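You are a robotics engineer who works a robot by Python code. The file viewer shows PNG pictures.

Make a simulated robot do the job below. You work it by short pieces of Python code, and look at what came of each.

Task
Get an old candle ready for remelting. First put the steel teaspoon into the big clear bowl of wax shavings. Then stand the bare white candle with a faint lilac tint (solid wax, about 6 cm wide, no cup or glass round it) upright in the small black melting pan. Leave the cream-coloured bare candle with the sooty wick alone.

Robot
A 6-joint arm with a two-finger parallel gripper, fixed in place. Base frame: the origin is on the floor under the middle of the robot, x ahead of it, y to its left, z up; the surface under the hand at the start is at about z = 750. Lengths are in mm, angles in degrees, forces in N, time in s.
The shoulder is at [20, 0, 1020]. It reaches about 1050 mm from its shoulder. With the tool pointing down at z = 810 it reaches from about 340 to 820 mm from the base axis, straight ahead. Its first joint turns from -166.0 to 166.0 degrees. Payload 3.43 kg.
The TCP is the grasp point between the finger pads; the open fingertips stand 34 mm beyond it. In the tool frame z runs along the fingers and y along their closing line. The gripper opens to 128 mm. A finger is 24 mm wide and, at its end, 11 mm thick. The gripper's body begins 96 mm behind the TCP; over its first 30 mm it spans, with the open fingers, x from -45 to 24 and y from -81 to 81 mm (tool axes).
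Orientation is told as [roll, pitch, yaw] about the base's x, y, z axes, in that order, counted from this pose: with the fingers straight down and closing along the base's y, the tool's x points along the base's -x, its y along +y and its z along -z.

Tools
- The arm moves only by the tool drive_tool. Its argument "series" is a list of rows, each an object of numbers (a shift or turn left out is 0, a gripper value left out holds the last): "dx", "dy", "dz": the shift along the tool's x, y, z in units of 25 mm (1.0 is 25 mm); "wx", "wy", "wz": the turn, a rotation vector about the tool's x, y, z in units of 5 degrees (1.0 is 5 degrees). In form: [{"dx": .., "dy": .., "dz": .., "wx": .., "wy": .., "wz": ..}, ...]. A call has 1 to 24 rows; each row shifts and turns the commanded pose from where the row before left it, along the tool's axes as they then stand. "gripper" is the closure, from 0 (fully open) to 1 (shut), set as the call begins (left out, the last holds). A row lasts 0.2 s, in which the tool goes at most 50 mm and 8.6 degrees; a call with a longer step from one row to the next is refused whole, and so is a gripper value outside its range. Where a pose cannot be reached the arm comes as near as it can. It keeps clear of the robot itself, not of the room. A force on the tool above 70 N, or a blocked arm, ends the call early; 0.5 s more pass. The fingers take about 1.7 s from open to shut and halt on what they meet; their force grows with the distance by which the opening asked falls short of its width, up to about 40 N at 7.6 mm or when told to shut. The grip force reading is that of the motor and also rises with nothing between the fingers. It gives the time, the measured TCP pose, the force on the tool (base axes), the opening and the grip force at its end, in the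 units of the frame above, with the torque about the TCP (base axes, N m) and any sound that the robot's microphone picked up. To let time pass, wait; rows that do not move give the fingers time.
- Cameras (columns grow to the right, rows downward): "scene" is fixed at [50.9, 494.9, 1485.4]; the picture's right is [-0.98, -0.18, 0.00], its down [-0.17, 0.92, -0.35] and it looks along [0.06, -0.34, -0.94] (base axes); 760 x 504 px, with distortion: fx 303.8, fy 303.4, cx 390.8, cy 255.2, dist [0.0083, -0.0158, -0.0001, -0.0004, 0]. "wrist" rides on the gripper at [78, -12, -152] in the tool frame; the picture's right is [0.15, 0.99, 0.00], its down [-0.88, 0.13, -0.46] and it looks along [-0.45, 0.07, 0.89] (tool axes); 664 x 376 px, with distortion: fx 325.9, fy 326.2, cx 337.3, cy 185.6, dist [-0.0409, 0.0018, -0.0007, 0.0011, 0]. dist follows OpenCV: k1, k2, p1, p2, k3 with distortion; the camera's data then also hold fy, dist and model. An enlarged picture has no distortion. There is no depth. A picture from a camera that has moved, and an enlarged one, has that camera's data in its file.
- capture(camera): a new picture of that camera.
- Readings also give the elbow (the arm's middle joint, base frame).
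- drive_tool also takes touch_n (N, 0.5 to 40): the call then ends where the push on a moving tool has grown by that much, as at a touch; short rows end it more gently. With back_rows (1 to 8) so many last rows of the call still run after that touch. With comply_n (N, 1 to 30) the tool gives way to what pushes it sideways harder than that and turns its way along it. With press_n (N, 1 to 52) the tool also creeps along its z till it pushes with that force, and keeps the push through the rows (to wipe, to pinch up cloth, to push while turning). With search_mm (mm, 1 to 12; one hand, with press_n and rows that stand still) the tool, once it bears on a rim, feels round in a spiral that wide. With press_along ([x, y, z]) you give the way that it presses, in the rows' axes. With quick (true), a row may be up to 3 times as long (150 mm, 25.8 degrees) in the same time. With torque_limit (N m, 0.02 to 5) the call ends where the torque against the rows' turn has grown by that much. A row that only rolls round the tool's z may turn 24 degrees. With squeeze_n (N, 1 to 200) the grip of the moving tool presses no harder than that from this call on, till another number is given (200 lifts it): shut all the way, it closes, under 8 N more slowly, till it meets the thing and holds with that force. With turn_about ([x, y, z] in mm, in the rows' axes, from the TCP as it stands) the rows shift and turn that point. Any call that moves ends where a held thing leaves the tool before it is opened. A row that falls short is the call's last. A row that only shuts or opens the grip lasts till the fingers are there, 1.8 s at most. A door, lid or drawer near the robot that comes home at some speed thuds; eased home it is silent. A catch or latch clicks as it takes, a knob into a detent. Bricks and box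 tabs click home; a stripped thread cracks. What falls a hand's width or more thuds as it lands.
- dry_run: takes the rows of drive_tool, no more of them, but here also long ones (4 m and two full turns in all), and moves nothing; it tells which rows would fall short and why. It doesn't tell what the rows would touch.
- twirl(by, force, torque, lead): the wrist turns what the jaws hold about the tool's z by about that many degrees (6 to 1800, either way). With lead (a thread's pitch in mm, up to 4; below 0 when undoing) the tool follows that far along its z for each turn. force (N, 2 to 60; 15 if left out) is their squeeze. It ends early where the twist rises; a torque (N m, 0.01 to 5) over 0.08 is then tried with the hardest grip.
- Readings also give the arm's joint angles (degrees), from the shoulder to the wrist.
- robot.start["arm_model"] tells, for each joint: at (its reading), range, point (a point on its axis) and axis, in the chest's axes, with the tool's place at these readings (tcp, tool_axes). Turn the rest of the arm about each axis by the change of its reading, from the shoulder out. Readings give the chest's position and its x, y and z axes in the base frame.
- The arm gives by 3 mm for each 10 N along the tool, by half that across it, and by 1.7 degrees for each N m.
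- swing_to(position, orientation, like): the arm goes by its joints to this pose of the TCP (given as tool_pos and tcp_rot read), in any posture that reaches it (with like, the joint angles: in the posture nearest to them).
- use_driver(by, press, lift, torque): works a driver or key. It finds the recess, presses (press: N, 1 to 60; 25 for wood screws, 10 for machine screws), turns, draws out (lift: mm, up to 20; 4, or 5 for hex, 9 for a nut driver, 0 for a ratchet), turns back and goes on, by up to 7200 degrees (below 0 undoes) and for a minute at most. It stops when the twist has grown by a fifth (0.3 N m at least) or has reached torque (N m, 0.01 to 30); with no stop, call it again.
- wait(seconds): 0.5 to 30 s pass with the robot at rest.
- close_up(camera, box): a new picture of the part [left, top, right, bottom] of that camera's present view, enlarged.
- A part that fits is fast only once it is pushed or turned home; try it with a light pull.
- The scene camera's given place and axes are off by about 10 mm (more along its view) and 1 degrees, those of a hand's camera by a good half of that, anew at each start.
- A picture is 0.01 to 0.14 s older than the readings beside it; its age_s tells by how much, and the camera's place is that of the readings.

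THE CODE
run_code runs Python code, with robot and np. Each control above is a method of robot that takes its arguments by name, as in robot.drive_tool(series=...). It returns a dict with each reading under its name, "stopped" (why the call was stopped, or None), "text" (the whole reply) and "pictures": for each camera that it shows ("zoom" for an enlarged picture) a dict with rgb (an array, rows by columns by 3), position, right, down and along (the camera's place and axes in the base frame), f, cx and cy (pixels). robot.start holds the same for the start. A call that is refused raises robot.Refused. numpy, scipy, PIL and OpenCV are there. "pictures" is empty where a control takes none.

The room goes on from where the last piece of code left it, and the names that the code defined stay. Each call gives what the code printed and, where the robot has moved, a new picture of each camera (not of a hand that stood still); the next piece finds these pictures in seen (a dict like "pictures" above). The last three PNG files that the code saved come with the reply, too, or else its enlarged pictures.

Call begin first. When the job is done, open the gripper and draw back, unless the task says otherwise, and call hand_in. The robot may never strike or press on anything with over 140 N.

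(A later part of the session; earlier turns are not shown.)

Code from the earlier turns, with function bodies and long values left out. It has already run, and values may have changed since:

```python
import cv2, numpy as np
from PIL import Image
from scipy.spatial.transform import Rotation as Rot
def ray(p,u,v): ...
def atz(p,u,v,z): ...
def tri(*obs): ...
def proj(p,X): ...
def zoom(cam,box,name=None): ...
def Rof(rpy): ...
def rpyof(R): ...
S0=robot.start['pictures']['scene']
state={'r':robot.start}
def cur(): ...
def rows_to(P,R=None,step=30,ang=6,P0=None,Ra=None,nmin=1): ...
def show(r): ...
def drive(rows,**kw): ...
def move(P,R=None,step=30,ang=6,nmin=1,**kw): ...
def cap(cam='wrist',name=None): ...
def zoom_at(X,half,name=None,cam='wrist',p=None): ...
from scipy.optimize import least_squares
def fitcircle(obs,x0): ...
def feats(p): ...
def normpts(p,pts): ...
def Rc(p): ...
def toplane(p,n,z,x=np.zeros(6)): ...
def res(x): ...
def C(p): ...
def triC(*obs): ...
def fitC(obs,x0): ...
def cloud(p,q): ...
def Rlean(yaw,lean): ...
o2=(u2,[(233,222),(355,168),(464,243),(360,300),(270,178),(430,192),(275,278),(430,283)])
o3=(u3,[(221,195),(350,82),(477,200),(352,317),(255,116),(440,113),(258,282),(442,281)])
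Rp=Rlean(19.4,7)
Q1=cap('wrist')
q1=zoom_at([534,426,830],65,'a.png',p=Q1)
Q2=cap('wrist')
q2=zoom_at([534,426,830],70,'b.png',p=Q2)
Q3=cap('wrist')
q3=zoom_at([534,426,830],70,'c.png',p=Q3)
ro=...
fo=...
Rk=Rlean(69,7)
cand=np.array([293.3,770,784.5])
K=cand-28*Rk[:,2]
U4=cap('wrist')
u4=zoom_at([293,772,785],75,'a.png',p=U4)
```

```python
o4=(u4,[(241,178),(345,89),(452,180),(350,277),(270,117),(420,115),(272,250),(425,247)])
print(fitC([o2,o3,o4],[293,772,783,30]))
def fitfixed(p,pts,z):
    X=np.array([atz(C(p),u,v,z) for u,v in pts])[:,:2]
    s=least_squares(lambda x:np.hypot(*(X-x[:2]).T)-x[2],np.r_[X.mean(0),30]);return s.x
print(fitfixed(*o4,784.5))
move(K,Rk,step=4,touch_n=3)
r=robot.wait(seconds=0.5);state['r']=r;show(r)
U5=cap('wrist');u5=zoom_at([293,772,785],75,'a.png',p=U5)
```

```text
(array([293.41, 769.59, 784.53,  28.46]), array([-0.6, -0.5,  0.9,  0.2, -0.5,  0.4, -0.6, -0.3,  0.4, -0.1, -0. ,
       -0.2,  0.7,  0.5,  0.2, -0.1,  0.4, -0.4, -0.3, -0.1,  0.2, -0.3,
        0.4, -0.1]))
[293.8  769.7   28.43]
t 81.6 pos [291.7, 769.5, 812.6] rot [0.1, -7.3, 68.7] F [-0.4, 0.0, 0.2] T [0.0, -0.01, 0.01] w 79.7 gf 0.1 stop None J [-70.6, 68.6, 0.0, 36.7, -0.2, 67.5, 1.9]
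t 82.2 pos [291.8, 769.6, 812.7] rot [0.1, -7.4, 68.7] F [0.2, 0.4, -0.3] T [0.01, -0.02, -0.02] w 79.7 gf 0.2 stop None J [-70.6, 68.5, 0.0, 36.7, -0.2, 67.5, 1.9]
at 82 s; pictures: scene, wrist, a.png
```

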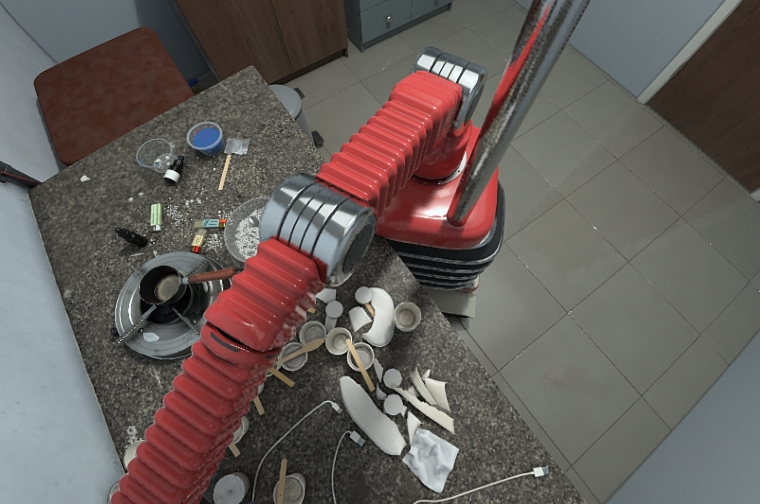

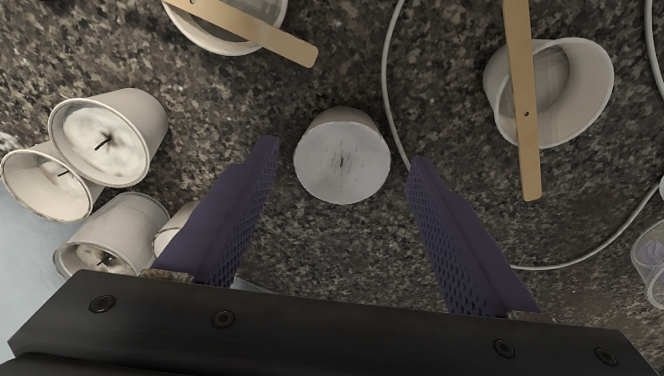

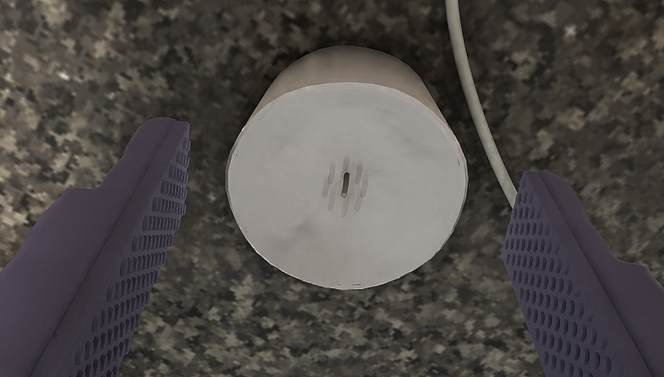

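```python
P,R=cur()
o5=(u5,[(226,185),(345,82),(467,187),(350,290),(257,112),(435,114),(260,257),(436,257)])
c=fitfixed(*o5,784.5);print(c,R.T@(np.array([c[0],c[1],784.5])-P))
def intool(p,u,v,P,R,ax,val):
    o,d=ray(C(p),u,v);o=R.T@(o-P);d=R.T@d;return o+d*(val-o[ax])/d[ax]
for u,v in [(189,123),(524,171),(503,255),(186,208)]:
    print(intool(u5,u,v,P,R,2,34))
```

```text
[293.69 771.06  28.51] [ 1.6  -1.28 28.23]
[ 11.45 -39.98  34.  ]
[11.57 40.39 34.  ]
[-11.47  40.98  34.  ]
[-10.58 -39.23  34.  ]
at 82 s; pictures: none, as the robot has not moved
```

```python
drive([dict(dx=1.5/25,dy=-1.0/25,dz=0.4/25),{}])
drive([{}]*3,gripper=0.5,squeeze_n=14)
drive([{}]*8,gripper=1.0,squeeze_n=14)
r=robot.wait(seconds=0.8);state['r']=r;show(r)
Pk,Rk_m=cur()
u6=zoom_at([293,772,785],75,'a.png')
move(Pk+[0,0,8],Rk_m,step=2)
r=robot.wait(seconds=1.5);state['r']=r;show(r)
u7=zoom_at([293,772,793],75,'b.png')
```

```text
t 82.6 pos [292.5, 766.5, 811.4] rot [0.1, -7.4, 68.7] F [0.6, -1.0, 0.8] T [0.02, -0.04, 0.0] w 79.7 gf 0.2 stop None J [-70.5, 68.0, 0.0, 37.8, -0.2, 66.9, 1.8]
t 84.4 pos [292.3, 766.5, 811.9] rot [0.1, -7.3, 68.7] F [0.3, 0.3, -0.9] T [0.02, -0.02, 0.01] w 64.1 gf 0.0 stop None J [-70.5, 68.1, 0.0, 37.6, -0.1, 67.1, 1.8]
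t 87.0 pos [293.0, 767.9, 811.4] rot [0.1, -7.1, 68.8] F [1.0, 0.7, -0.6] T [-0.03, 0.0, 0.03] w 55.4 gf 12.2 stop None J [-70.5, 68.4, 0.0, 37.0, -0.1, 67.5, 1.7]
t 87.8 pos [293.0, 767.9, 811.4] rot [0.1, -7.1, 68.8] F [-0.4, 0.0, -0.4] T [0.02, 0.0, -0.03] w 55.4 gf 11.6 stop None J [-70.5, 68.4, 0.0, 37.0, -0.1, 67.5, 1.7]
t 89.1 pos [294.3, 766.7, 819.2] rot [0.1, -7.1, 68.8] F [0.7, 0.6, 0.6] T [0.0, 0.0, 0.01] w 56.5 gf 0.1 stop None J [-70.4, 67.6, 0.0, 37.3, -0.1, 68.0, 1.6]
t 90.7 pos [294.7, 766.7, 818.7] rot [0.2, -7.1, 68.8] F [0.8, -1.2, -0.3] T [0.02, 0.0, -0.03] w 40.7 gf 0.0 stop None J [-70.4, 67.7, 0.0, 37.1, -0.1, 68.1, 1.6]
at 91 s; pictures: scene, wrist, a.png, b.png
```

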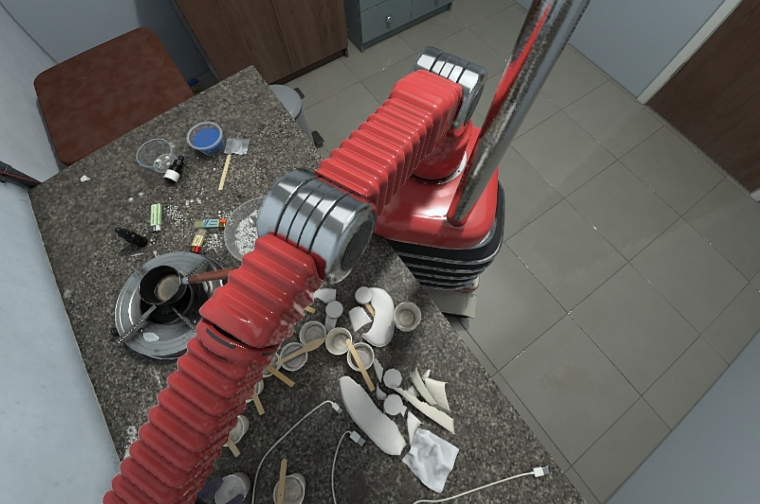

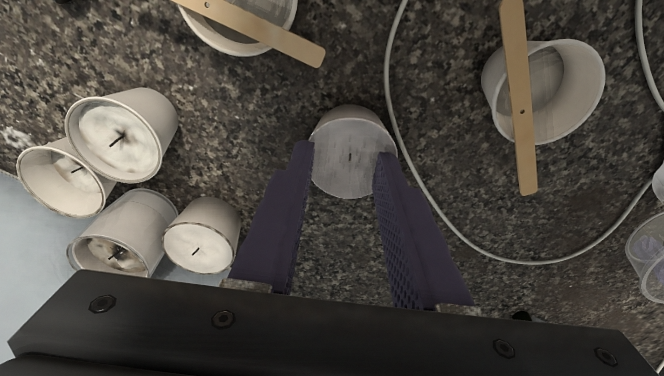

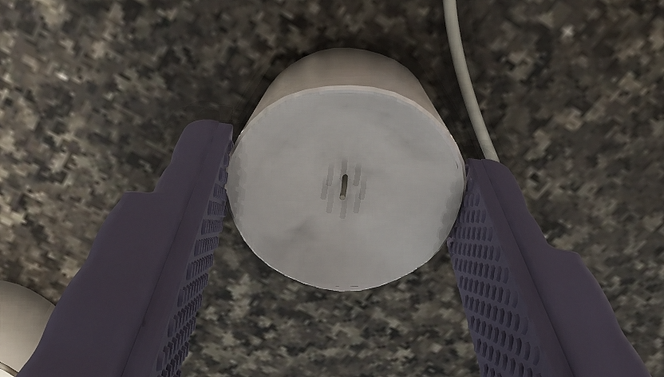

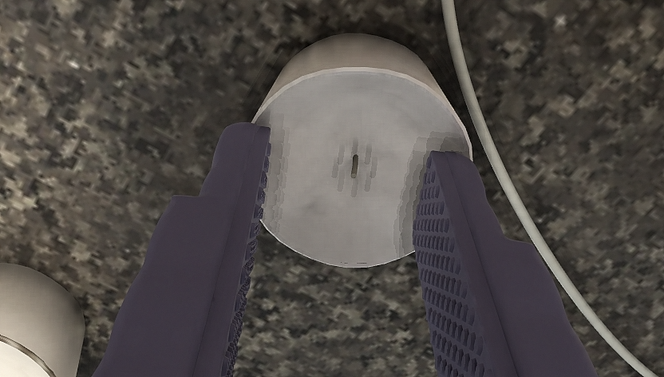

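```python
r=drive([{}]*6,gripper=0.40,squeeze_n=200);print(r['text'])
U8=cap('wrist');u8=zoom_at([293,772,785],75,'a.png',p=U8)
```

```text
t 95.5 pos [294.0, 766.3, 819.1] rot [0.1, -7.1, 68.8] F [-0.1, -0.3, 1.1] T [0.01, 0.0, 0.01] w 76.6 gf 0.0 stop None J [-70.4, 67.4, 0.0, 37.6, -0.2, 67.8, 1.6]
clock: 95.5
tool_pos: [294.0, 766.3, 819.1]
tcp_rot: [0.1, -7.1, 68.8]
wrist_force: [-0.1, -0.3, 1.1]
mean force: [0.05, 0.01, 0.44]
wrist_torque: [0.01, 0.0, 0.01]
grip_width: 76.6
grip_force: 0.0
joint angles: [-70.4, 67.4, 0.0, 37.6, -0.2, 67.8, 1.6]
elbow: [146.5, 360.2, 1134.3]
joints allow a turn about the tool's z of: [170.0, -170.0]
chest position: [0.1, -0.8, 1017.3]
chest axes: [[1.0, 0.0, -0.0002], [0.0, 1.0, -0.0001], [0.0002, 0.0001, 1.0]]
at 96 s; pictures: scene, wrist, a.png
```

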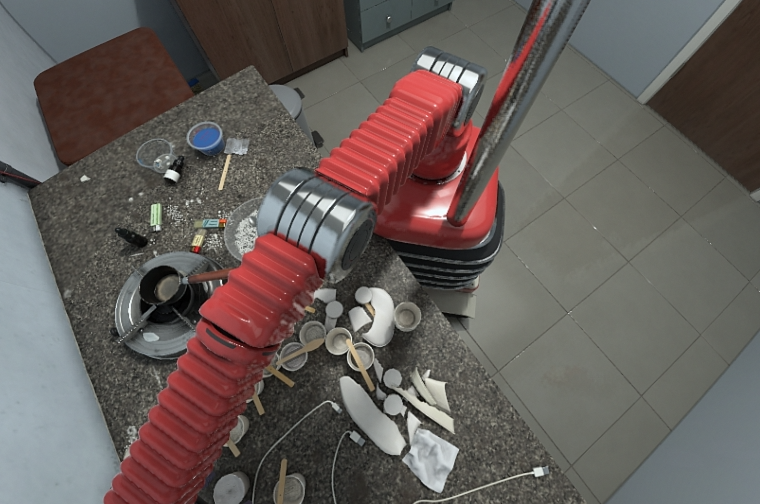

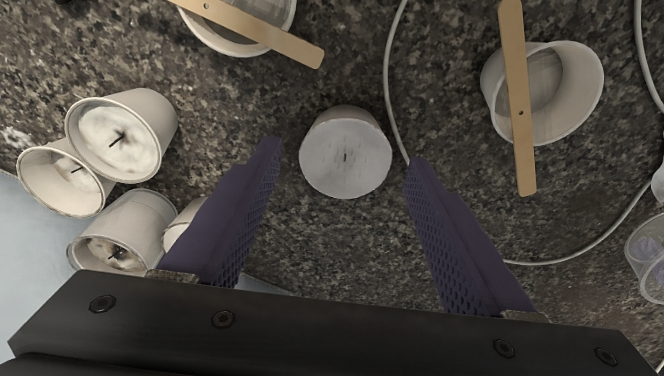

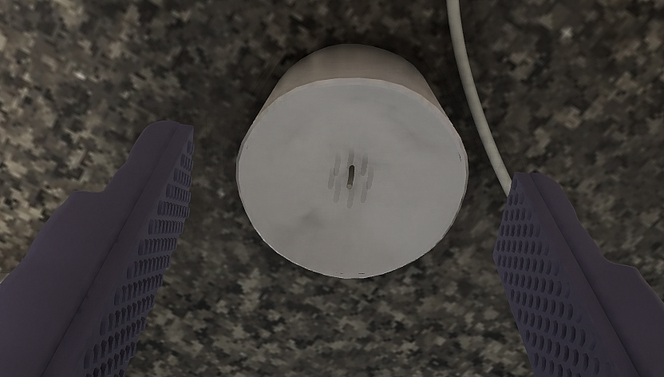

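```python
P,R=cur()
o8=(u8,[(236,172),(350,78),(468,178),(350,278),(266,106),(436,108),(270,246),(436,246)])
c=fitfixed(*o8,784.5);ct=R.T@(np.array([c[0],c[1],784.5])-P);print(c,ct)
d=ct-np.array([0,0,26.3])
drive([dict(dx=d[0]/25/4,dy=d[1]/25/4,dz=d[2]/25/4)]*4,touch_n=4)
drive([{}]*6,gripper=0.59)
r=robot.wait(seconds=1);state['r']=r;show(r)
Pk,Rk_m=cur()
u9=zoom('wrist',[230,90,460,220],'a.png')
up=Rk_m.T@np.array([0,0,1.])/25
def shift(v,n=1):
    P,R=cur();d=R.T@np.array(v,float)/25/n
    return [dict(dx=float(d[0]),dy=float(d[1]),dz=float(d[2]))]*n
drive(shift([0,0,4],4))
r=robot.wait(seconds=1);state['r']=r;show(r)
u10=zoom('wrist',[230,90,460,220],'b.png')
```

```text
[291.79 768.71  28.43] [ 2.84  2.87 34.52]
t 96.7 pos [290.1, 766.1, 809.7] rot [0.1, -7.3, 68.9] F [0.3, 0.1, -0.1] T [-0.01, 0.01, -0.04] w 76.6 gf 0.0 stop None J [-70.6, 67.5, 0.0, 38.8, -0.2, 66.5, 1.9]
t 98.7 pos [290.3, 766.2, 810.1] rot [0.1, -7.1, 68.8] F [-0.6, -0.3, 1.7] T [-0.02, 0.03, -0.01] w 55.6 gf 15.1 stop None J [-70.6, 67.5, 0.0, 38.6, -0.2, 66.7, 1.8]
t 99.7 pos [290.3, 766.2, 810.1] rot [0.1, -7.1, 68.8] F [-0.1, -0.1, 1.9] T [-0.02, -0.02, -0.02] w 55.6 gf 14.7 stop None J [-70.6, 67.5, 0.0, 38.7, -0.2, 66.7, 1.8]
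t 100.7 pos [291.6, 765.4, 813.3] rot [0.1, -7.1, 68.8] F [0.1, -0.8, -0.7] T [0.02, -0.02, -0.02] w 55.6 gf 14.9 stop None J [-70.6, 67.4, 0.0, 38.6, -0.2, 66.9, 1.8]
t 101.7 pos [291.3, 765.4, 813.6] rot [0.1, -7.1, 68.8] F [0.2, -1.0, -1.8] T [-0.01, -0.02, 0.05] w 55.6 gf 15.2 stop None J [-70.6, 67.3, 0.0, 38.6, -0.2, 66.9, 1.8]
at 102 s; pictures: scene, wrist, a.png, b.png
```

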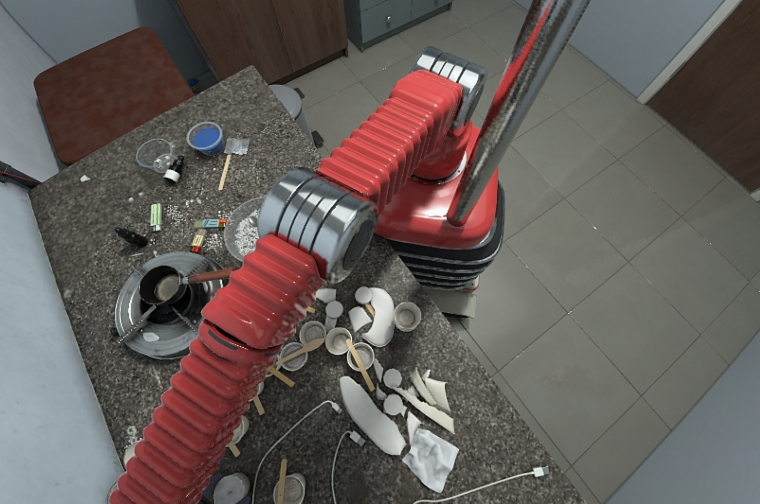

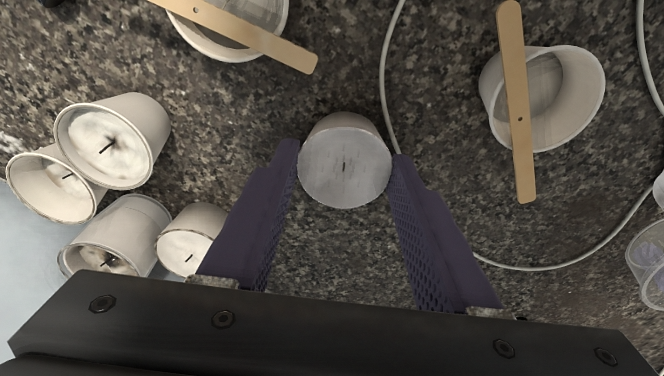

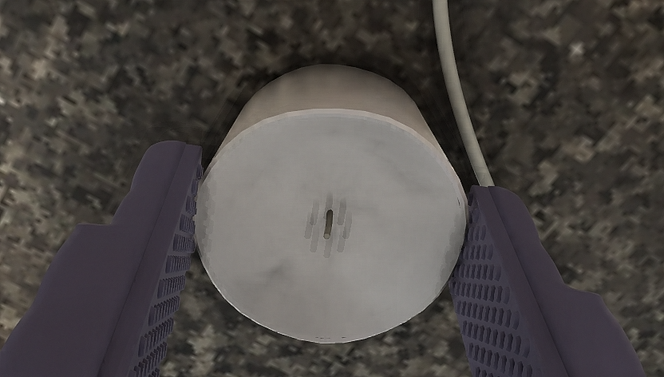

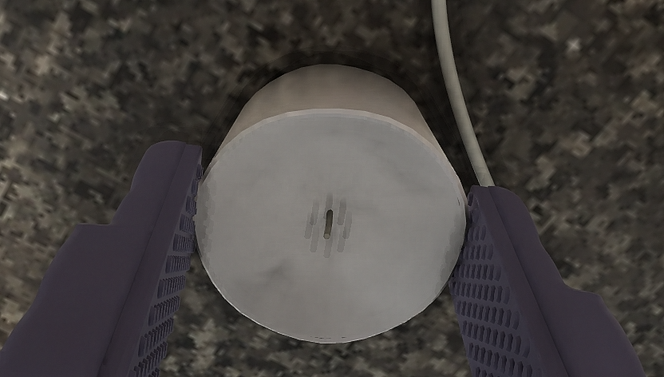

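```python
drive(shift([0,0,8],4))
r=robot.wait(seconds=5);state['r']=r;show(r)
u11=zoom('wrist',[230,90,460,220],'b.png')
def shiftpx(a,b,box):
    x0,y0,x1,y1=box
    A=cv2.cvtColor(a['rgb'],cv2.COLOR_RGB2GRAY).astype(np.float32);Bq=cv2.cvtColor(b['rgb'],cv2.COLOR_RGB2GRAY).astype(np.float32)
    m=cv2.matchTemplate(Bq[y0-25:y1+25,x0-25:x1+25],A[y0:y1,x0:x1],cv2.TM_CCOEFF_NORMED)
    _,mx,_,loc=cv2.minMaxLoc(m);return loc[0]-25,loc[1]-25,round(mx,2)
print(shiftpx(u9,u11,(295,190,365,260)),shiftpx(u9,u11,(270,90,400,140)))
```

```text
t 102.9 pos [289.3, 765.0, 822.7] rot [0.1, -7.2, 68.7] F [-0.7, 0.2, -0.7] T [-0.02, 0.01, -0.01] w 55.6 gf 14.9 stop None J [-70.6, 66.9, 0.0, 38.3, -0.2, 67.7, 1.9]
t 107.9 pos [289.3, 764.9, 822.5] rot [0.1, -7.1, 68.7] F [0.5, -0.8, -0.7] T [0.0, 0.01, -0.03] w 55.6 gf 14.6 stop None J [-70.6, 66.9, 0.0, 38.3, -0.2, 67.7, 1.9]
(0, 0, 1.0) (0, 0, 0.97)
at 108 s; pictures: scene, wrist, b.png
```

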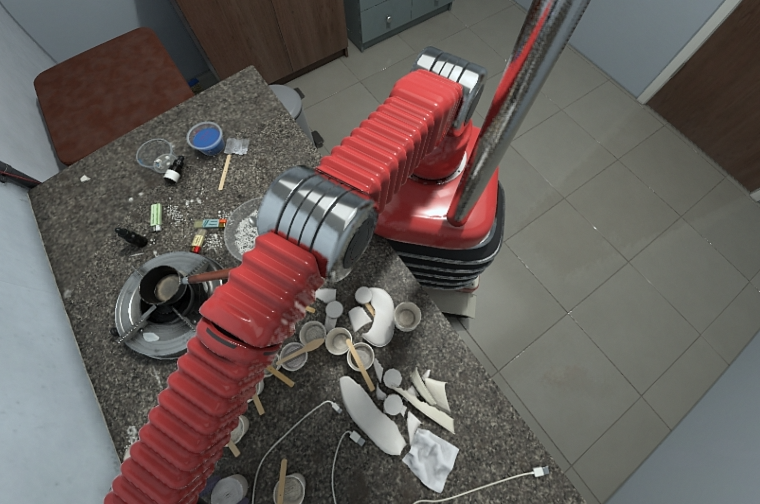

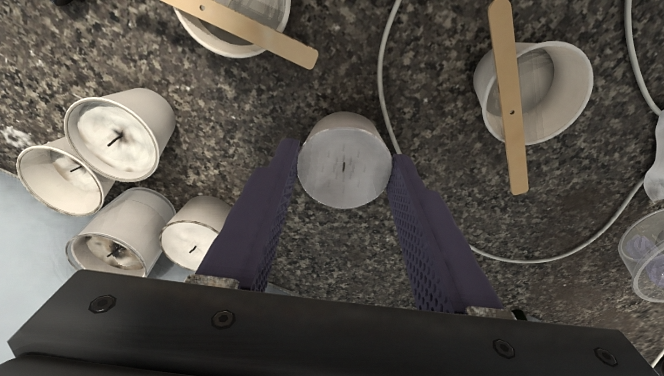

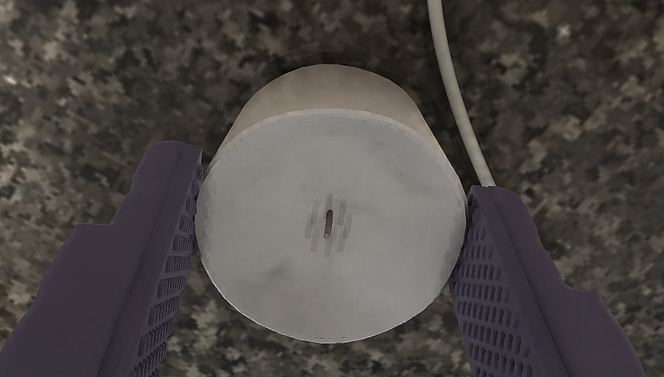

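```python
o9=(u9,[(196,222),(330,108),(467,226),(330,343),(232,142),(430,143),(238,310),(425,310)])
c=fitfixed(*o9,784.5);ctop=Rk_m.T@(np.array([c[0],c[1],784.5])-Pk);cbot=Rk_m.T@(np.array([c[0],c[1],750.5])-Pk);cax=Rk_m.T@np.array([0,0,1.])
print(c,ctop,cbot,cax)
move([288,760,935],Rk_m,step=12)
Rp=Rot.from_euler('z',19.4-68.8,degrees=True).as_matrix()@Rk_m
pan=np.array([534.7,426.0,811.])
T=pan-Rp@cbot;print(T)
move([T[0],T[1],935],Rp,step=18,ang=3)
r=robot.wait(seconds=0.5);state['r']=r;show(r)
Q4=cap('wrist');q4=zoom('wrist',[230,70,460,220],'a.png')
s4=zoom('scene',[110,240,230,340],'b.png')
```

```text
[291.31 770.84  28.19] [-1.49  0.69 25.98] [ 2.72  0.63 59.72] [-0.12  0.   -0.99]
t 110.2 pos [288.1, 760.0, 936.5] rot [0.0, -7.3, 68.8] F [-0.4, 0.6, -0.3] T [0.0, 0.02, -0.03] w 55.6 gf 15.6 stop None J [-70.6, 62.2, 0.0, 31.2, -0.2, 79.4, 1.8]
[530.52 423.75 870.6 ]
t 115.4 pos [533.7, 425.3, 932.6] rot [0.0, -6.8, 19.8] F [1.0, -0.4, -0.9] T [0.01, 0.01, -0.03] w 55.6 gf 14.8 stop None J [-40.5, 34.7, 0.0, 81.6, -2.9, 57.5, 22.2]
t 115.9 pos [533.5, 425.6, 932.5] rot [-0.1, -6.8, 19.8] F [-0.4, 0.4, -0.3] T [0.02, 0.01, -0.02] w 55.6 gf 15.0 stop None J [-40.6, 34.7, 0.0, 81.6, -3.0, 57.5, 22.3]
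at 116 s; pictures: scene, wrist, a.png, b.png
```

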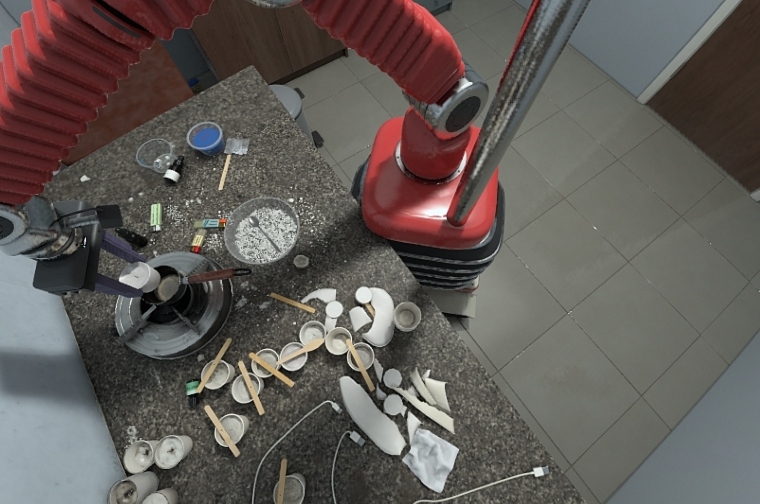

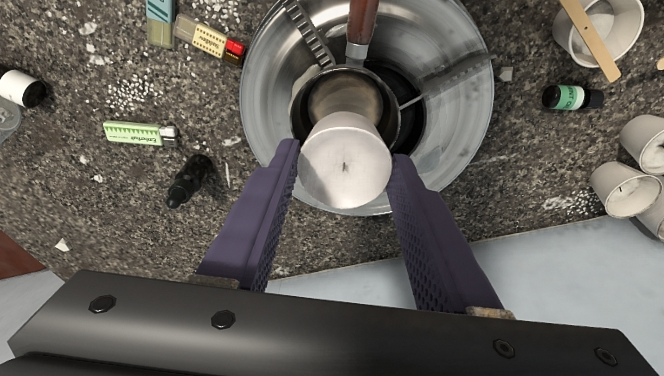

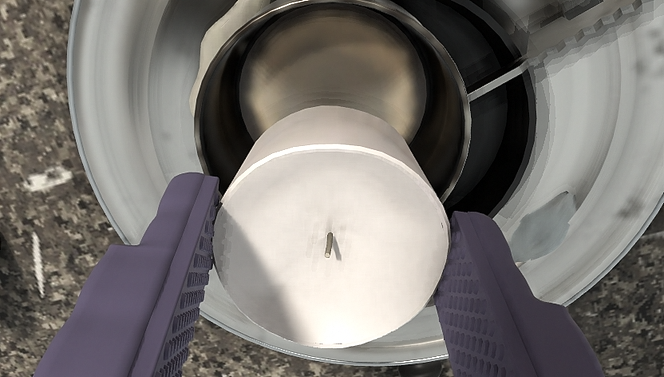

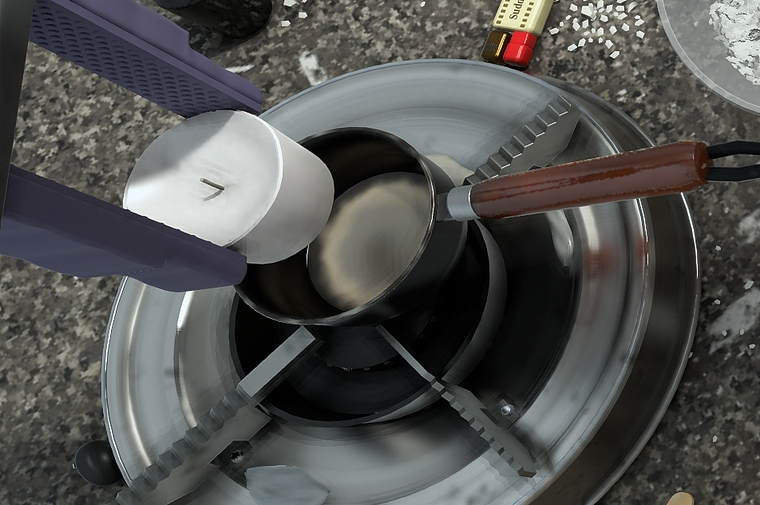

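```python
move([T[0],T[1],897],Rp,step=4,touch_n=2)
r=robot.wait(seconds=0.5);state['r']=r;show(r)
q5=zoom('wrist',[230,75,460,225],'a.png')
s5=zoom('scene',[120,250,220,330],'b.png')
```

```text
t 118.1 pos [530.3, 424.3, 896.9] rot [0.3, -7.3, 19.2] F [-0.7, -0.5, -0.1] T [0.02, -0.01, -0.01] w 55.6 gf 15.4 stop None J [-40.6, 36.1, 0.0, 84.7, -3.0, 52.4, 23.0]
t 118.6 pos [530.2, 424.2, 897.0] rot [0.3, -7.3, 19.2] F [0.3, -0.7, -0.2] T [-0.01, -0.02, 0.0] w 55.6 gf 14.8 stop None J [-40.6, 36.0, 0.0, 84.7, -3.0, 52.4, 23.0]
at 119 s; pictures: scene, wrist, a.png, b.png
```

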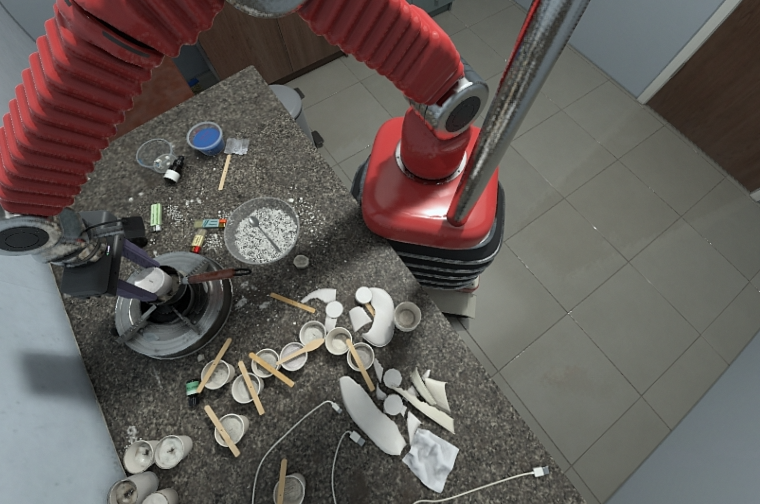

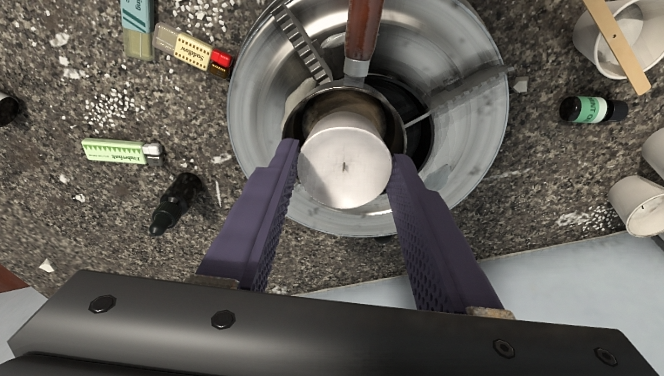

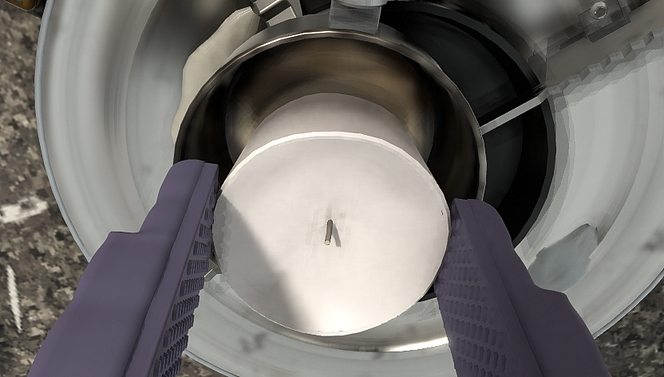

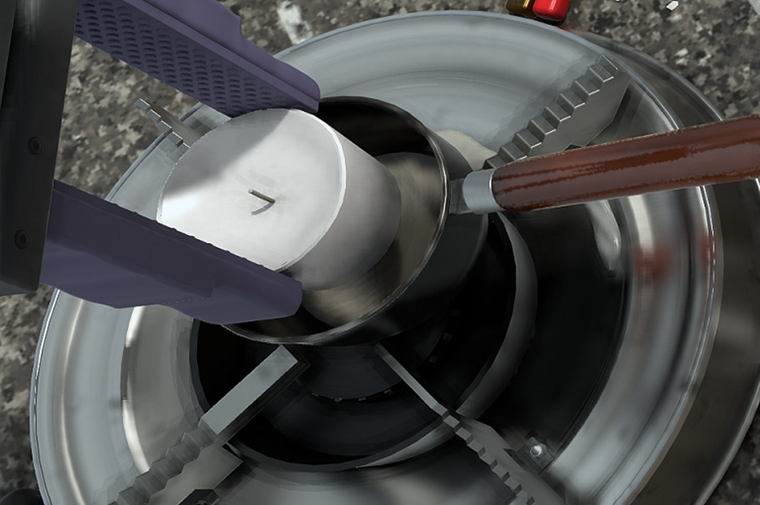

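```python
oq5=(q5,[(174,155),(191,100),(240,52),(330,30),(420,55),(469,108),(486,170)])
print(fitfixed(*oq5,843),fitC(ro+[oq5],[534,426,842,42])[0])
P,R=cur();print('candle base',P+R@cbot,'top',P+R@ctop,'corner',(P+R@np.array([-12,0,34]))[2],(P+R@np.array([12,0,34]))[2])
drive(shift([0,0,-13],7),touch_n=1.5)
r=robot.wait(seconds=0.8);state['r']=r;show(r)
P,R=cur();print('candle base',P+R@cbot,'top',P+R@ctop,'corner',(P+R@np.array([-12,0,34]))[2],(P+R@np.array([12,0,34]))[2])
q6=zoom('wrist',[230,75,460,225],'a.png')
s6=zoom('scene',[120,250,220,330],'b.png')
```

```text
[535.31 426.03  41.19] [534.72 425.86 843.37  41.32]
candle base [534.51 426.7  837.42] top [534.44 426.55 871.42] corner 864.8008265410375 861.7512759346051
t 120.3 pos [528.7, 423.6, 883.8] rot [0.3, -7.3, 19.2] F [0.2, -0.3, -0.6] T [-0.02, 0.04, 0.04] w 55.6 gf 14.6 stop None J [-40.6, 36.8, 0.0, 85.5, -3.0, 50.9, 23.2]
t 121.1 pos [528.7, 423.6, 884.0] rot [0.3, -7.3, 19.2] F [-0.1, 1.1, -0.2] T [-0.03, 0.01, -0.01] w 55.6 gf 15.3 stop None J [-40.6, 36.8, 0.0, 85.5, -3.0, 50.9, 23.2]
candle base [533.01 426.1  824.42] top [532.94 425.95 858.42] corner 851.8008265410375 848.7512759346051
at 121 s; pictures: scene, wrist, a.png, b.png
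```

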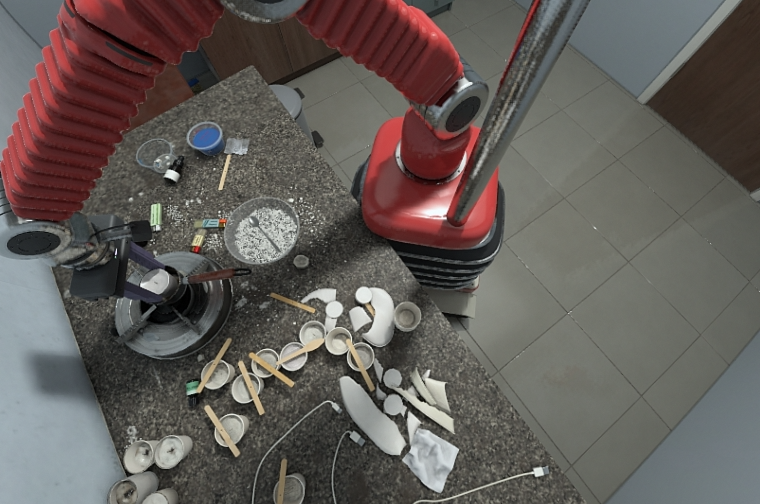

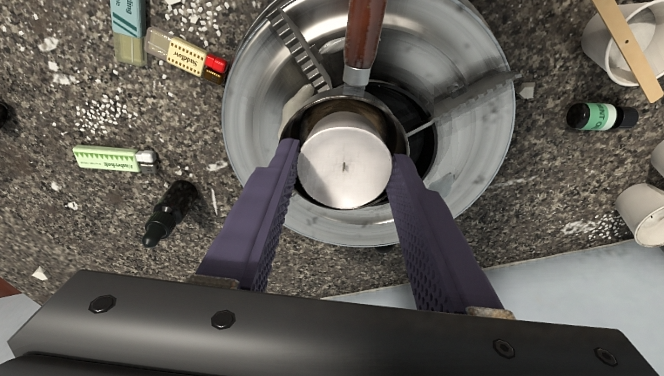

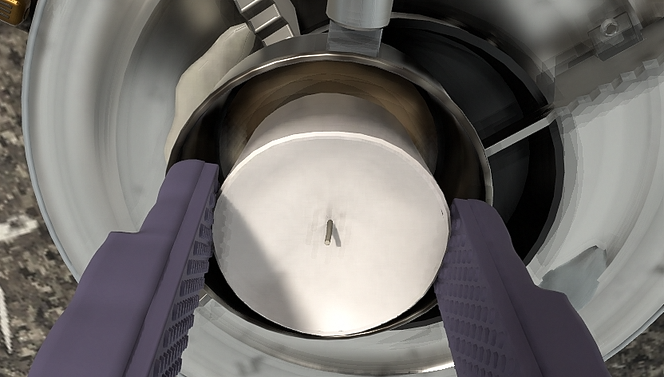

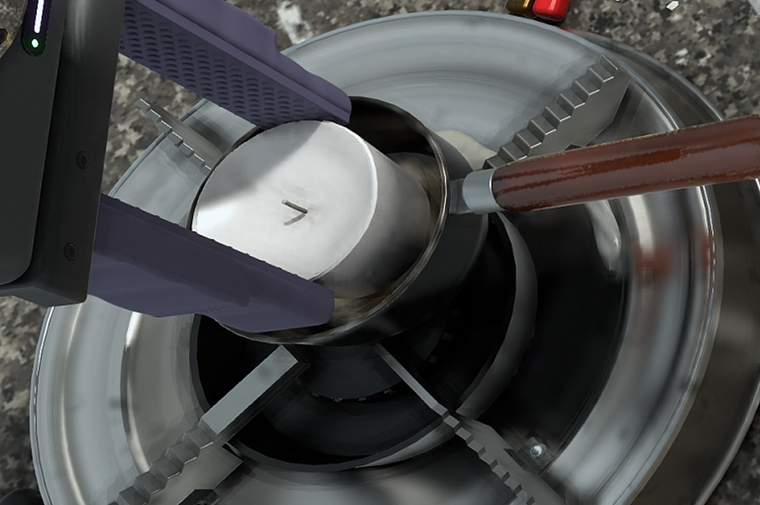

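```python
drive(shift([1.5,0,-4.5],9),touch_n=1.5)
r=robot.wait(seconds=1);state['r']=r;show(r)
P,R=cur();print('candle base',P+R@cbot,'top',P+R@ctop,'corner',(P+R@np.array([-12,0,34]))[2],(P+R@np.array([12,0,34]))[2])
q7=zoom('wrist',[230,75,460,225],'a.png')
s7=zoom('scene',[120,250,220,330],'b.png')
print(shiftpx(s5,s7,(440,150,600,230)))
```

```text
t 123.5 pos [530.7, 423.4, 879.5] rot [0.3, -7.3, 19.2] F [0.3, -0.9, -1.1] T [-0.01, 0.01, -0.02] w 55.6 gf 15.3 stop None J [-40.5, 37.1, 0.0, 85.6, -3.0, 50.4, 23.0]
t 124.5 pos [531.0, 423.5, 879.5] rot [0.3, -7.3, 19.2] F [-0.2, 0.6, -1.2] T [-0.01, 0.01, 0.03] w 55.6 gf 15.2 stop None J [-40.5, 37.2, 0.0, 85.5, -3.0, 50.5, 23.0]
candle base [535.31 426.   819.92] top [535.24 425.85 853.92] corner 847.3008265410375 844.2512759346051
(0, 0, 0.99)
at 124 s; pictures: scene, wrist, a.png, b.png
```

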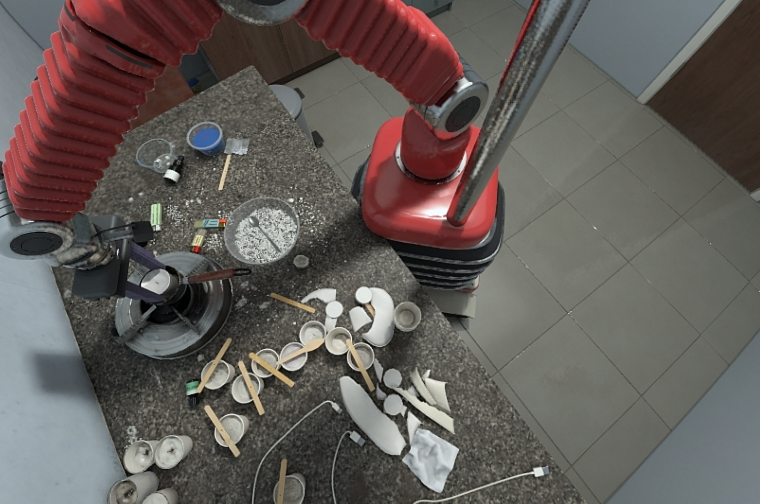

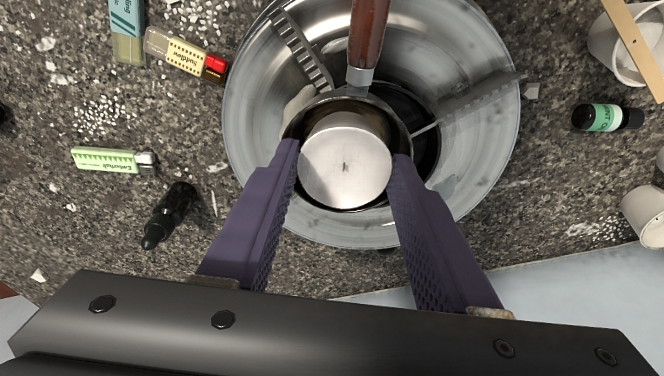

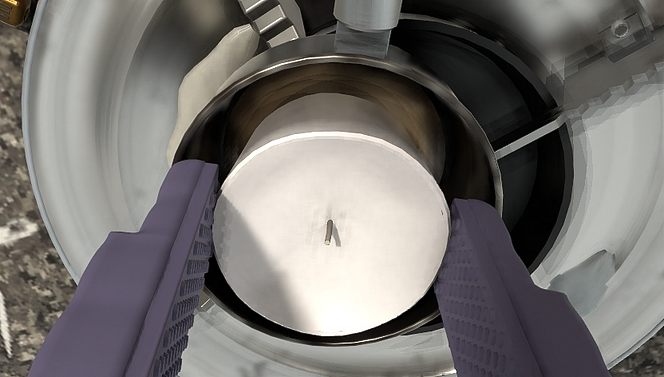

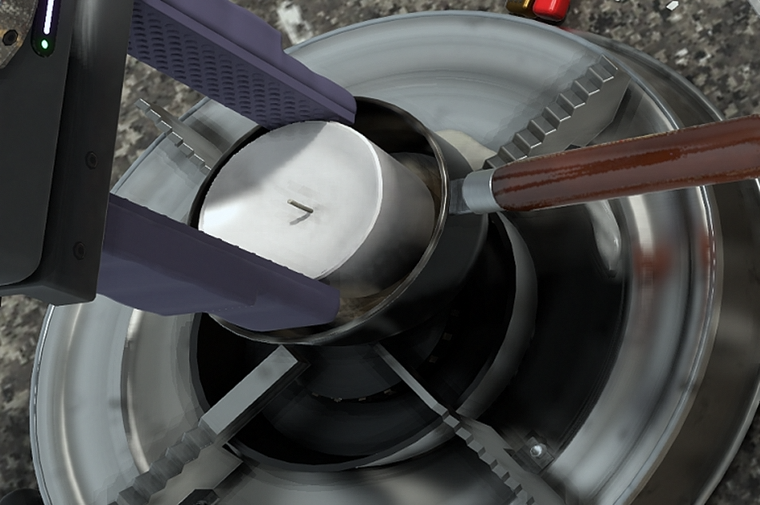

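```python
r=drive([{}]*6,gripper=0.54);print(r['text'])
r=robot.wait(seconds=1);state['r']=r;show(r)
q8=zoom('wrist',[230,75,460,225],'a.png')
s8=zoom('scene',[120,250,220,330],'b.png')
print(shiftpx(s5,s8,(440,150,600,230)))
```

```text
t 125.8 pos [530.0, 423.0, 879.7] rot [0.3, -7.3, 19.2] F [-1.5, -0.5, 0.0] T [0.05, 0.01, 0.01] w 59.5 gf 0.0 stop None J [-40.5, 37.2, 0.0, 85.4, -3.0, 50.6, 23.0]
clock: 125.8
tool_pos: [530.0, 423.0, 879.7]
tcp_rot: [0.3, -7.3, 19.2]
wrist_force: [-1.5, -0.5, 0.0]
mean force: [-0.07, -0.04, -0.16]
wrist_torque: [0.05, 0.01, 0.01]
grip_width: 59.5
grip_force: 0.0
joint angles: [-40.5, 37.2, 0.0, 85.4, -3.0, 50.6, 23.0]
elbow: [225.9, 175.9, 1313.6]
joints allow a turn about the tool's z of: [150.0, -190.0]
chest position: [0.3, -0.8, 1017.3]
chest axes: [[1.0, 0.0, -0.0004], [0.0, 1.0, -0.0001], [0.0004, 0.0001, 1.0]]
t 126.8 pos [530.0, 423.0, 879.6] rot [0.3, -7.3, 19.2] F [0.8, -0.5, 0.0] T [0.02, 0.02, 0.01] w 59.5 gf 0.0 stop None J [-40.5, 37.2, 0.0, 85.4, -3.0, 50.6, 23.0]
(0, 0, 0.99)
at 127 s; pictures: scene, wrist, a.png, b.png
```

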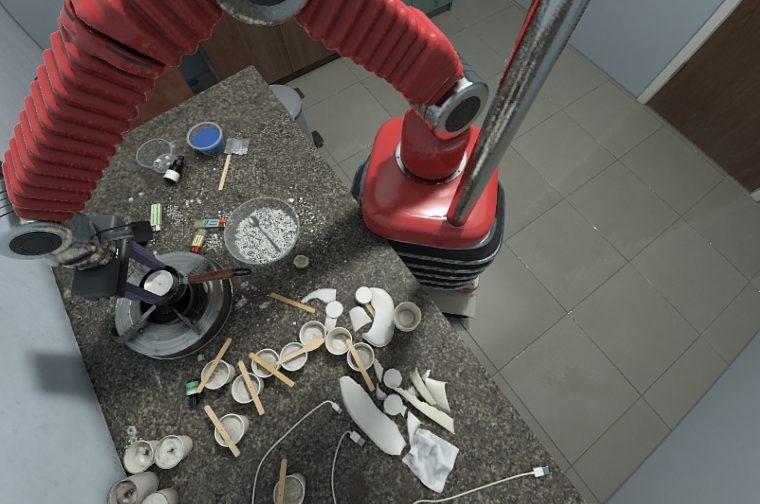

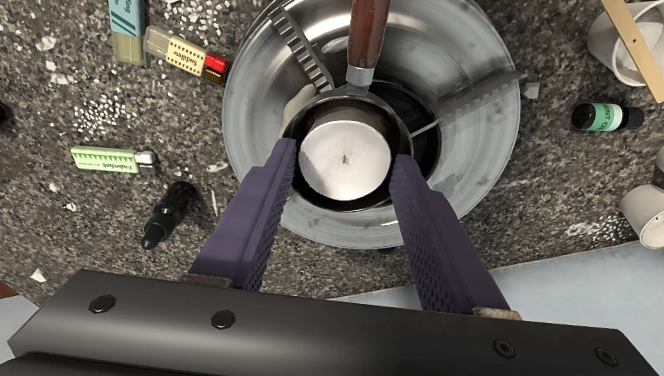

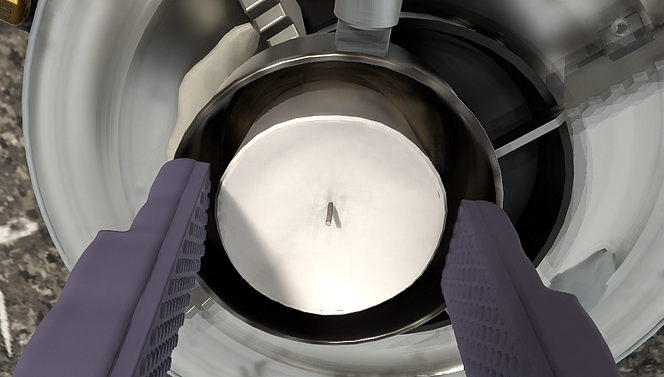

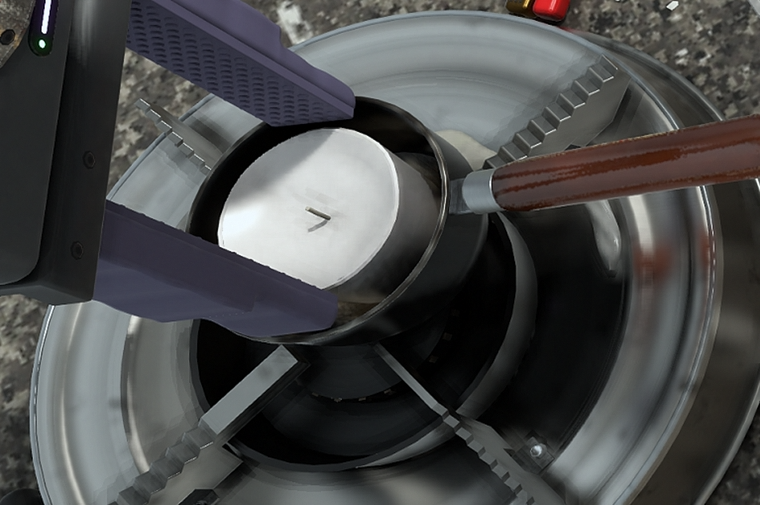

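```python
drive(shift([0,0,20],5))
P,R=cur()
move(P+[0,0,80],R,step=20,gripper=0.0)
move([355.1,398.4,1072],Rof([0,0,0]),step=30)
r=robot.wait(seconds=3);state['r']=r;show(r)
WF=cap('wrist');SF=cap('scene')
f1=zoom('wrist',[140,0,450,280],'a.png')
f2=zoom('scene',[100,400,320,504],'b.png')
d=np.abs(SF['rgb'].astype(int)-S0['rgb'].astype(int)).max(2)
Image.fromarray(np.clip(d*3,0,255).astype(np.uint8)).save('c.png')
```

```text
t 128.2 pos [529.5, 422.2, 900.0] rot [0.3, -7.3, 19.2] F [0.3, 0.1, -0.4] T [0.03, 0.02, 0.01] w 59.5 gf 0.0 stop None J [-40.5, 35.8, 0.0, 84.7, -2.9, 52.6, 22.9]
t 129.6 pos [531.3, 423.8, 979.2] rot [0.5, -7.1, 19.2] F [-0.9, 0.0, -0.4] T [0.01, 0.01, -0.02] w 127.4 gf 0.0 stop None J [-40.5, 31.8, 0.0, 79.2, -2.5, 62.2, 22.3]
t 131.5 pos [356.1, 396.2, 1071.6] rot [0.3, -0.1, 0.2] F [0.8, -0.2, 0.3] T [0.0, 0.02, 0.01] w 127.4 gf 0.0 stop None J [-49.7, 12.1, 0.0, 94.6, 0.0, 73.1, 49.6]
t 134.5 pos [356.2, 396.0, 1071.9] rot [0.2, 0.0, 0.2] F [0.2, -0.9, 0.1] T [0.0, 0.01, 0.02] w 127.4 gf 0.1 stop None J [-49.7, 12.1, 0.0, 94.5, 0.1, 73.3, 49.4]
at 135 s; pictures: scene, wrist, a.png, b.png, c.png
```

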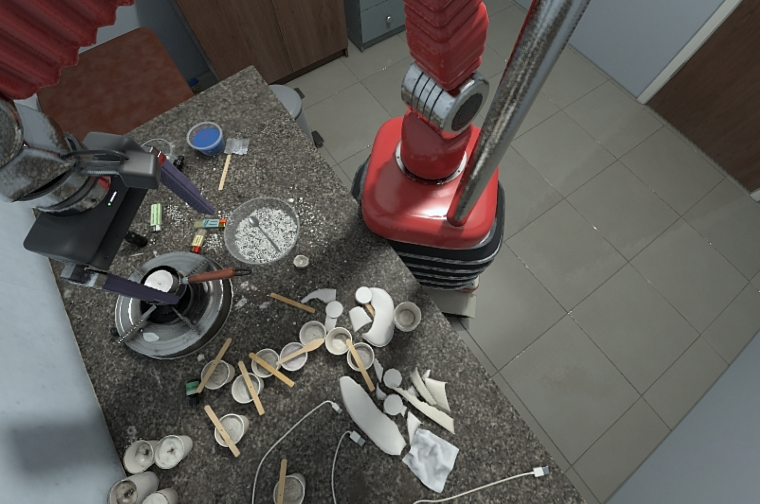

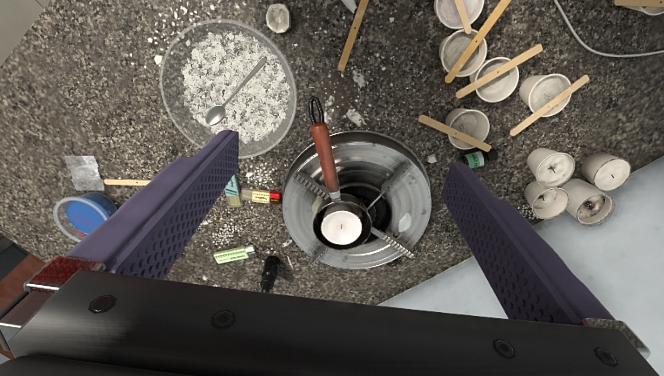

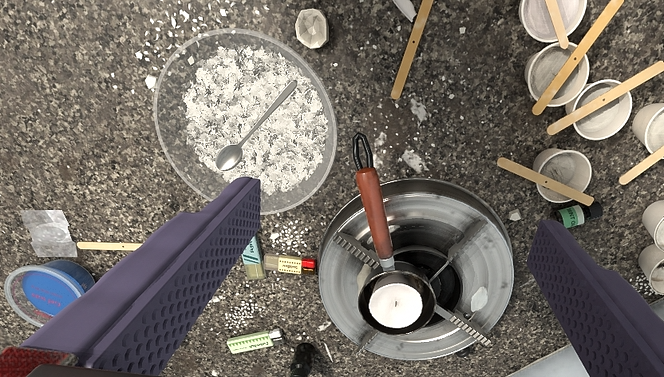

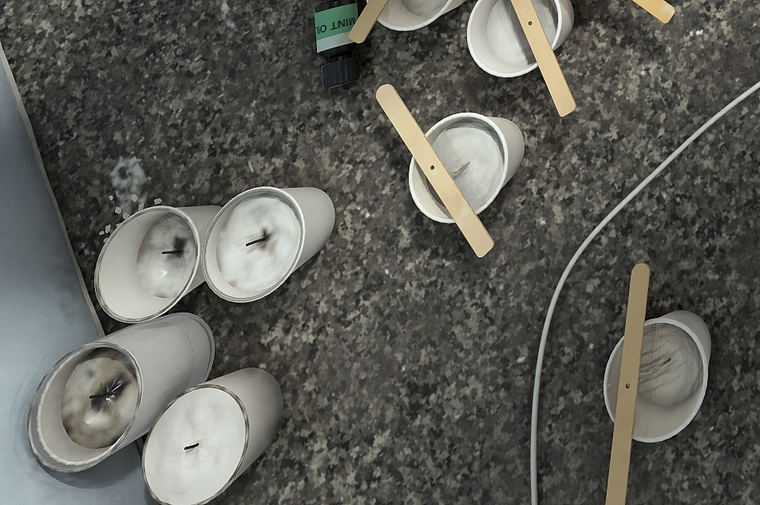

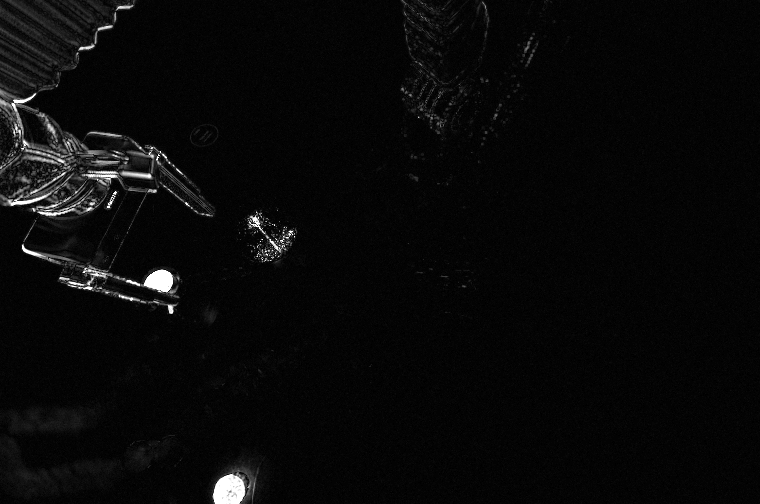

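Request:
hand_in()

```text
Handed in.
```

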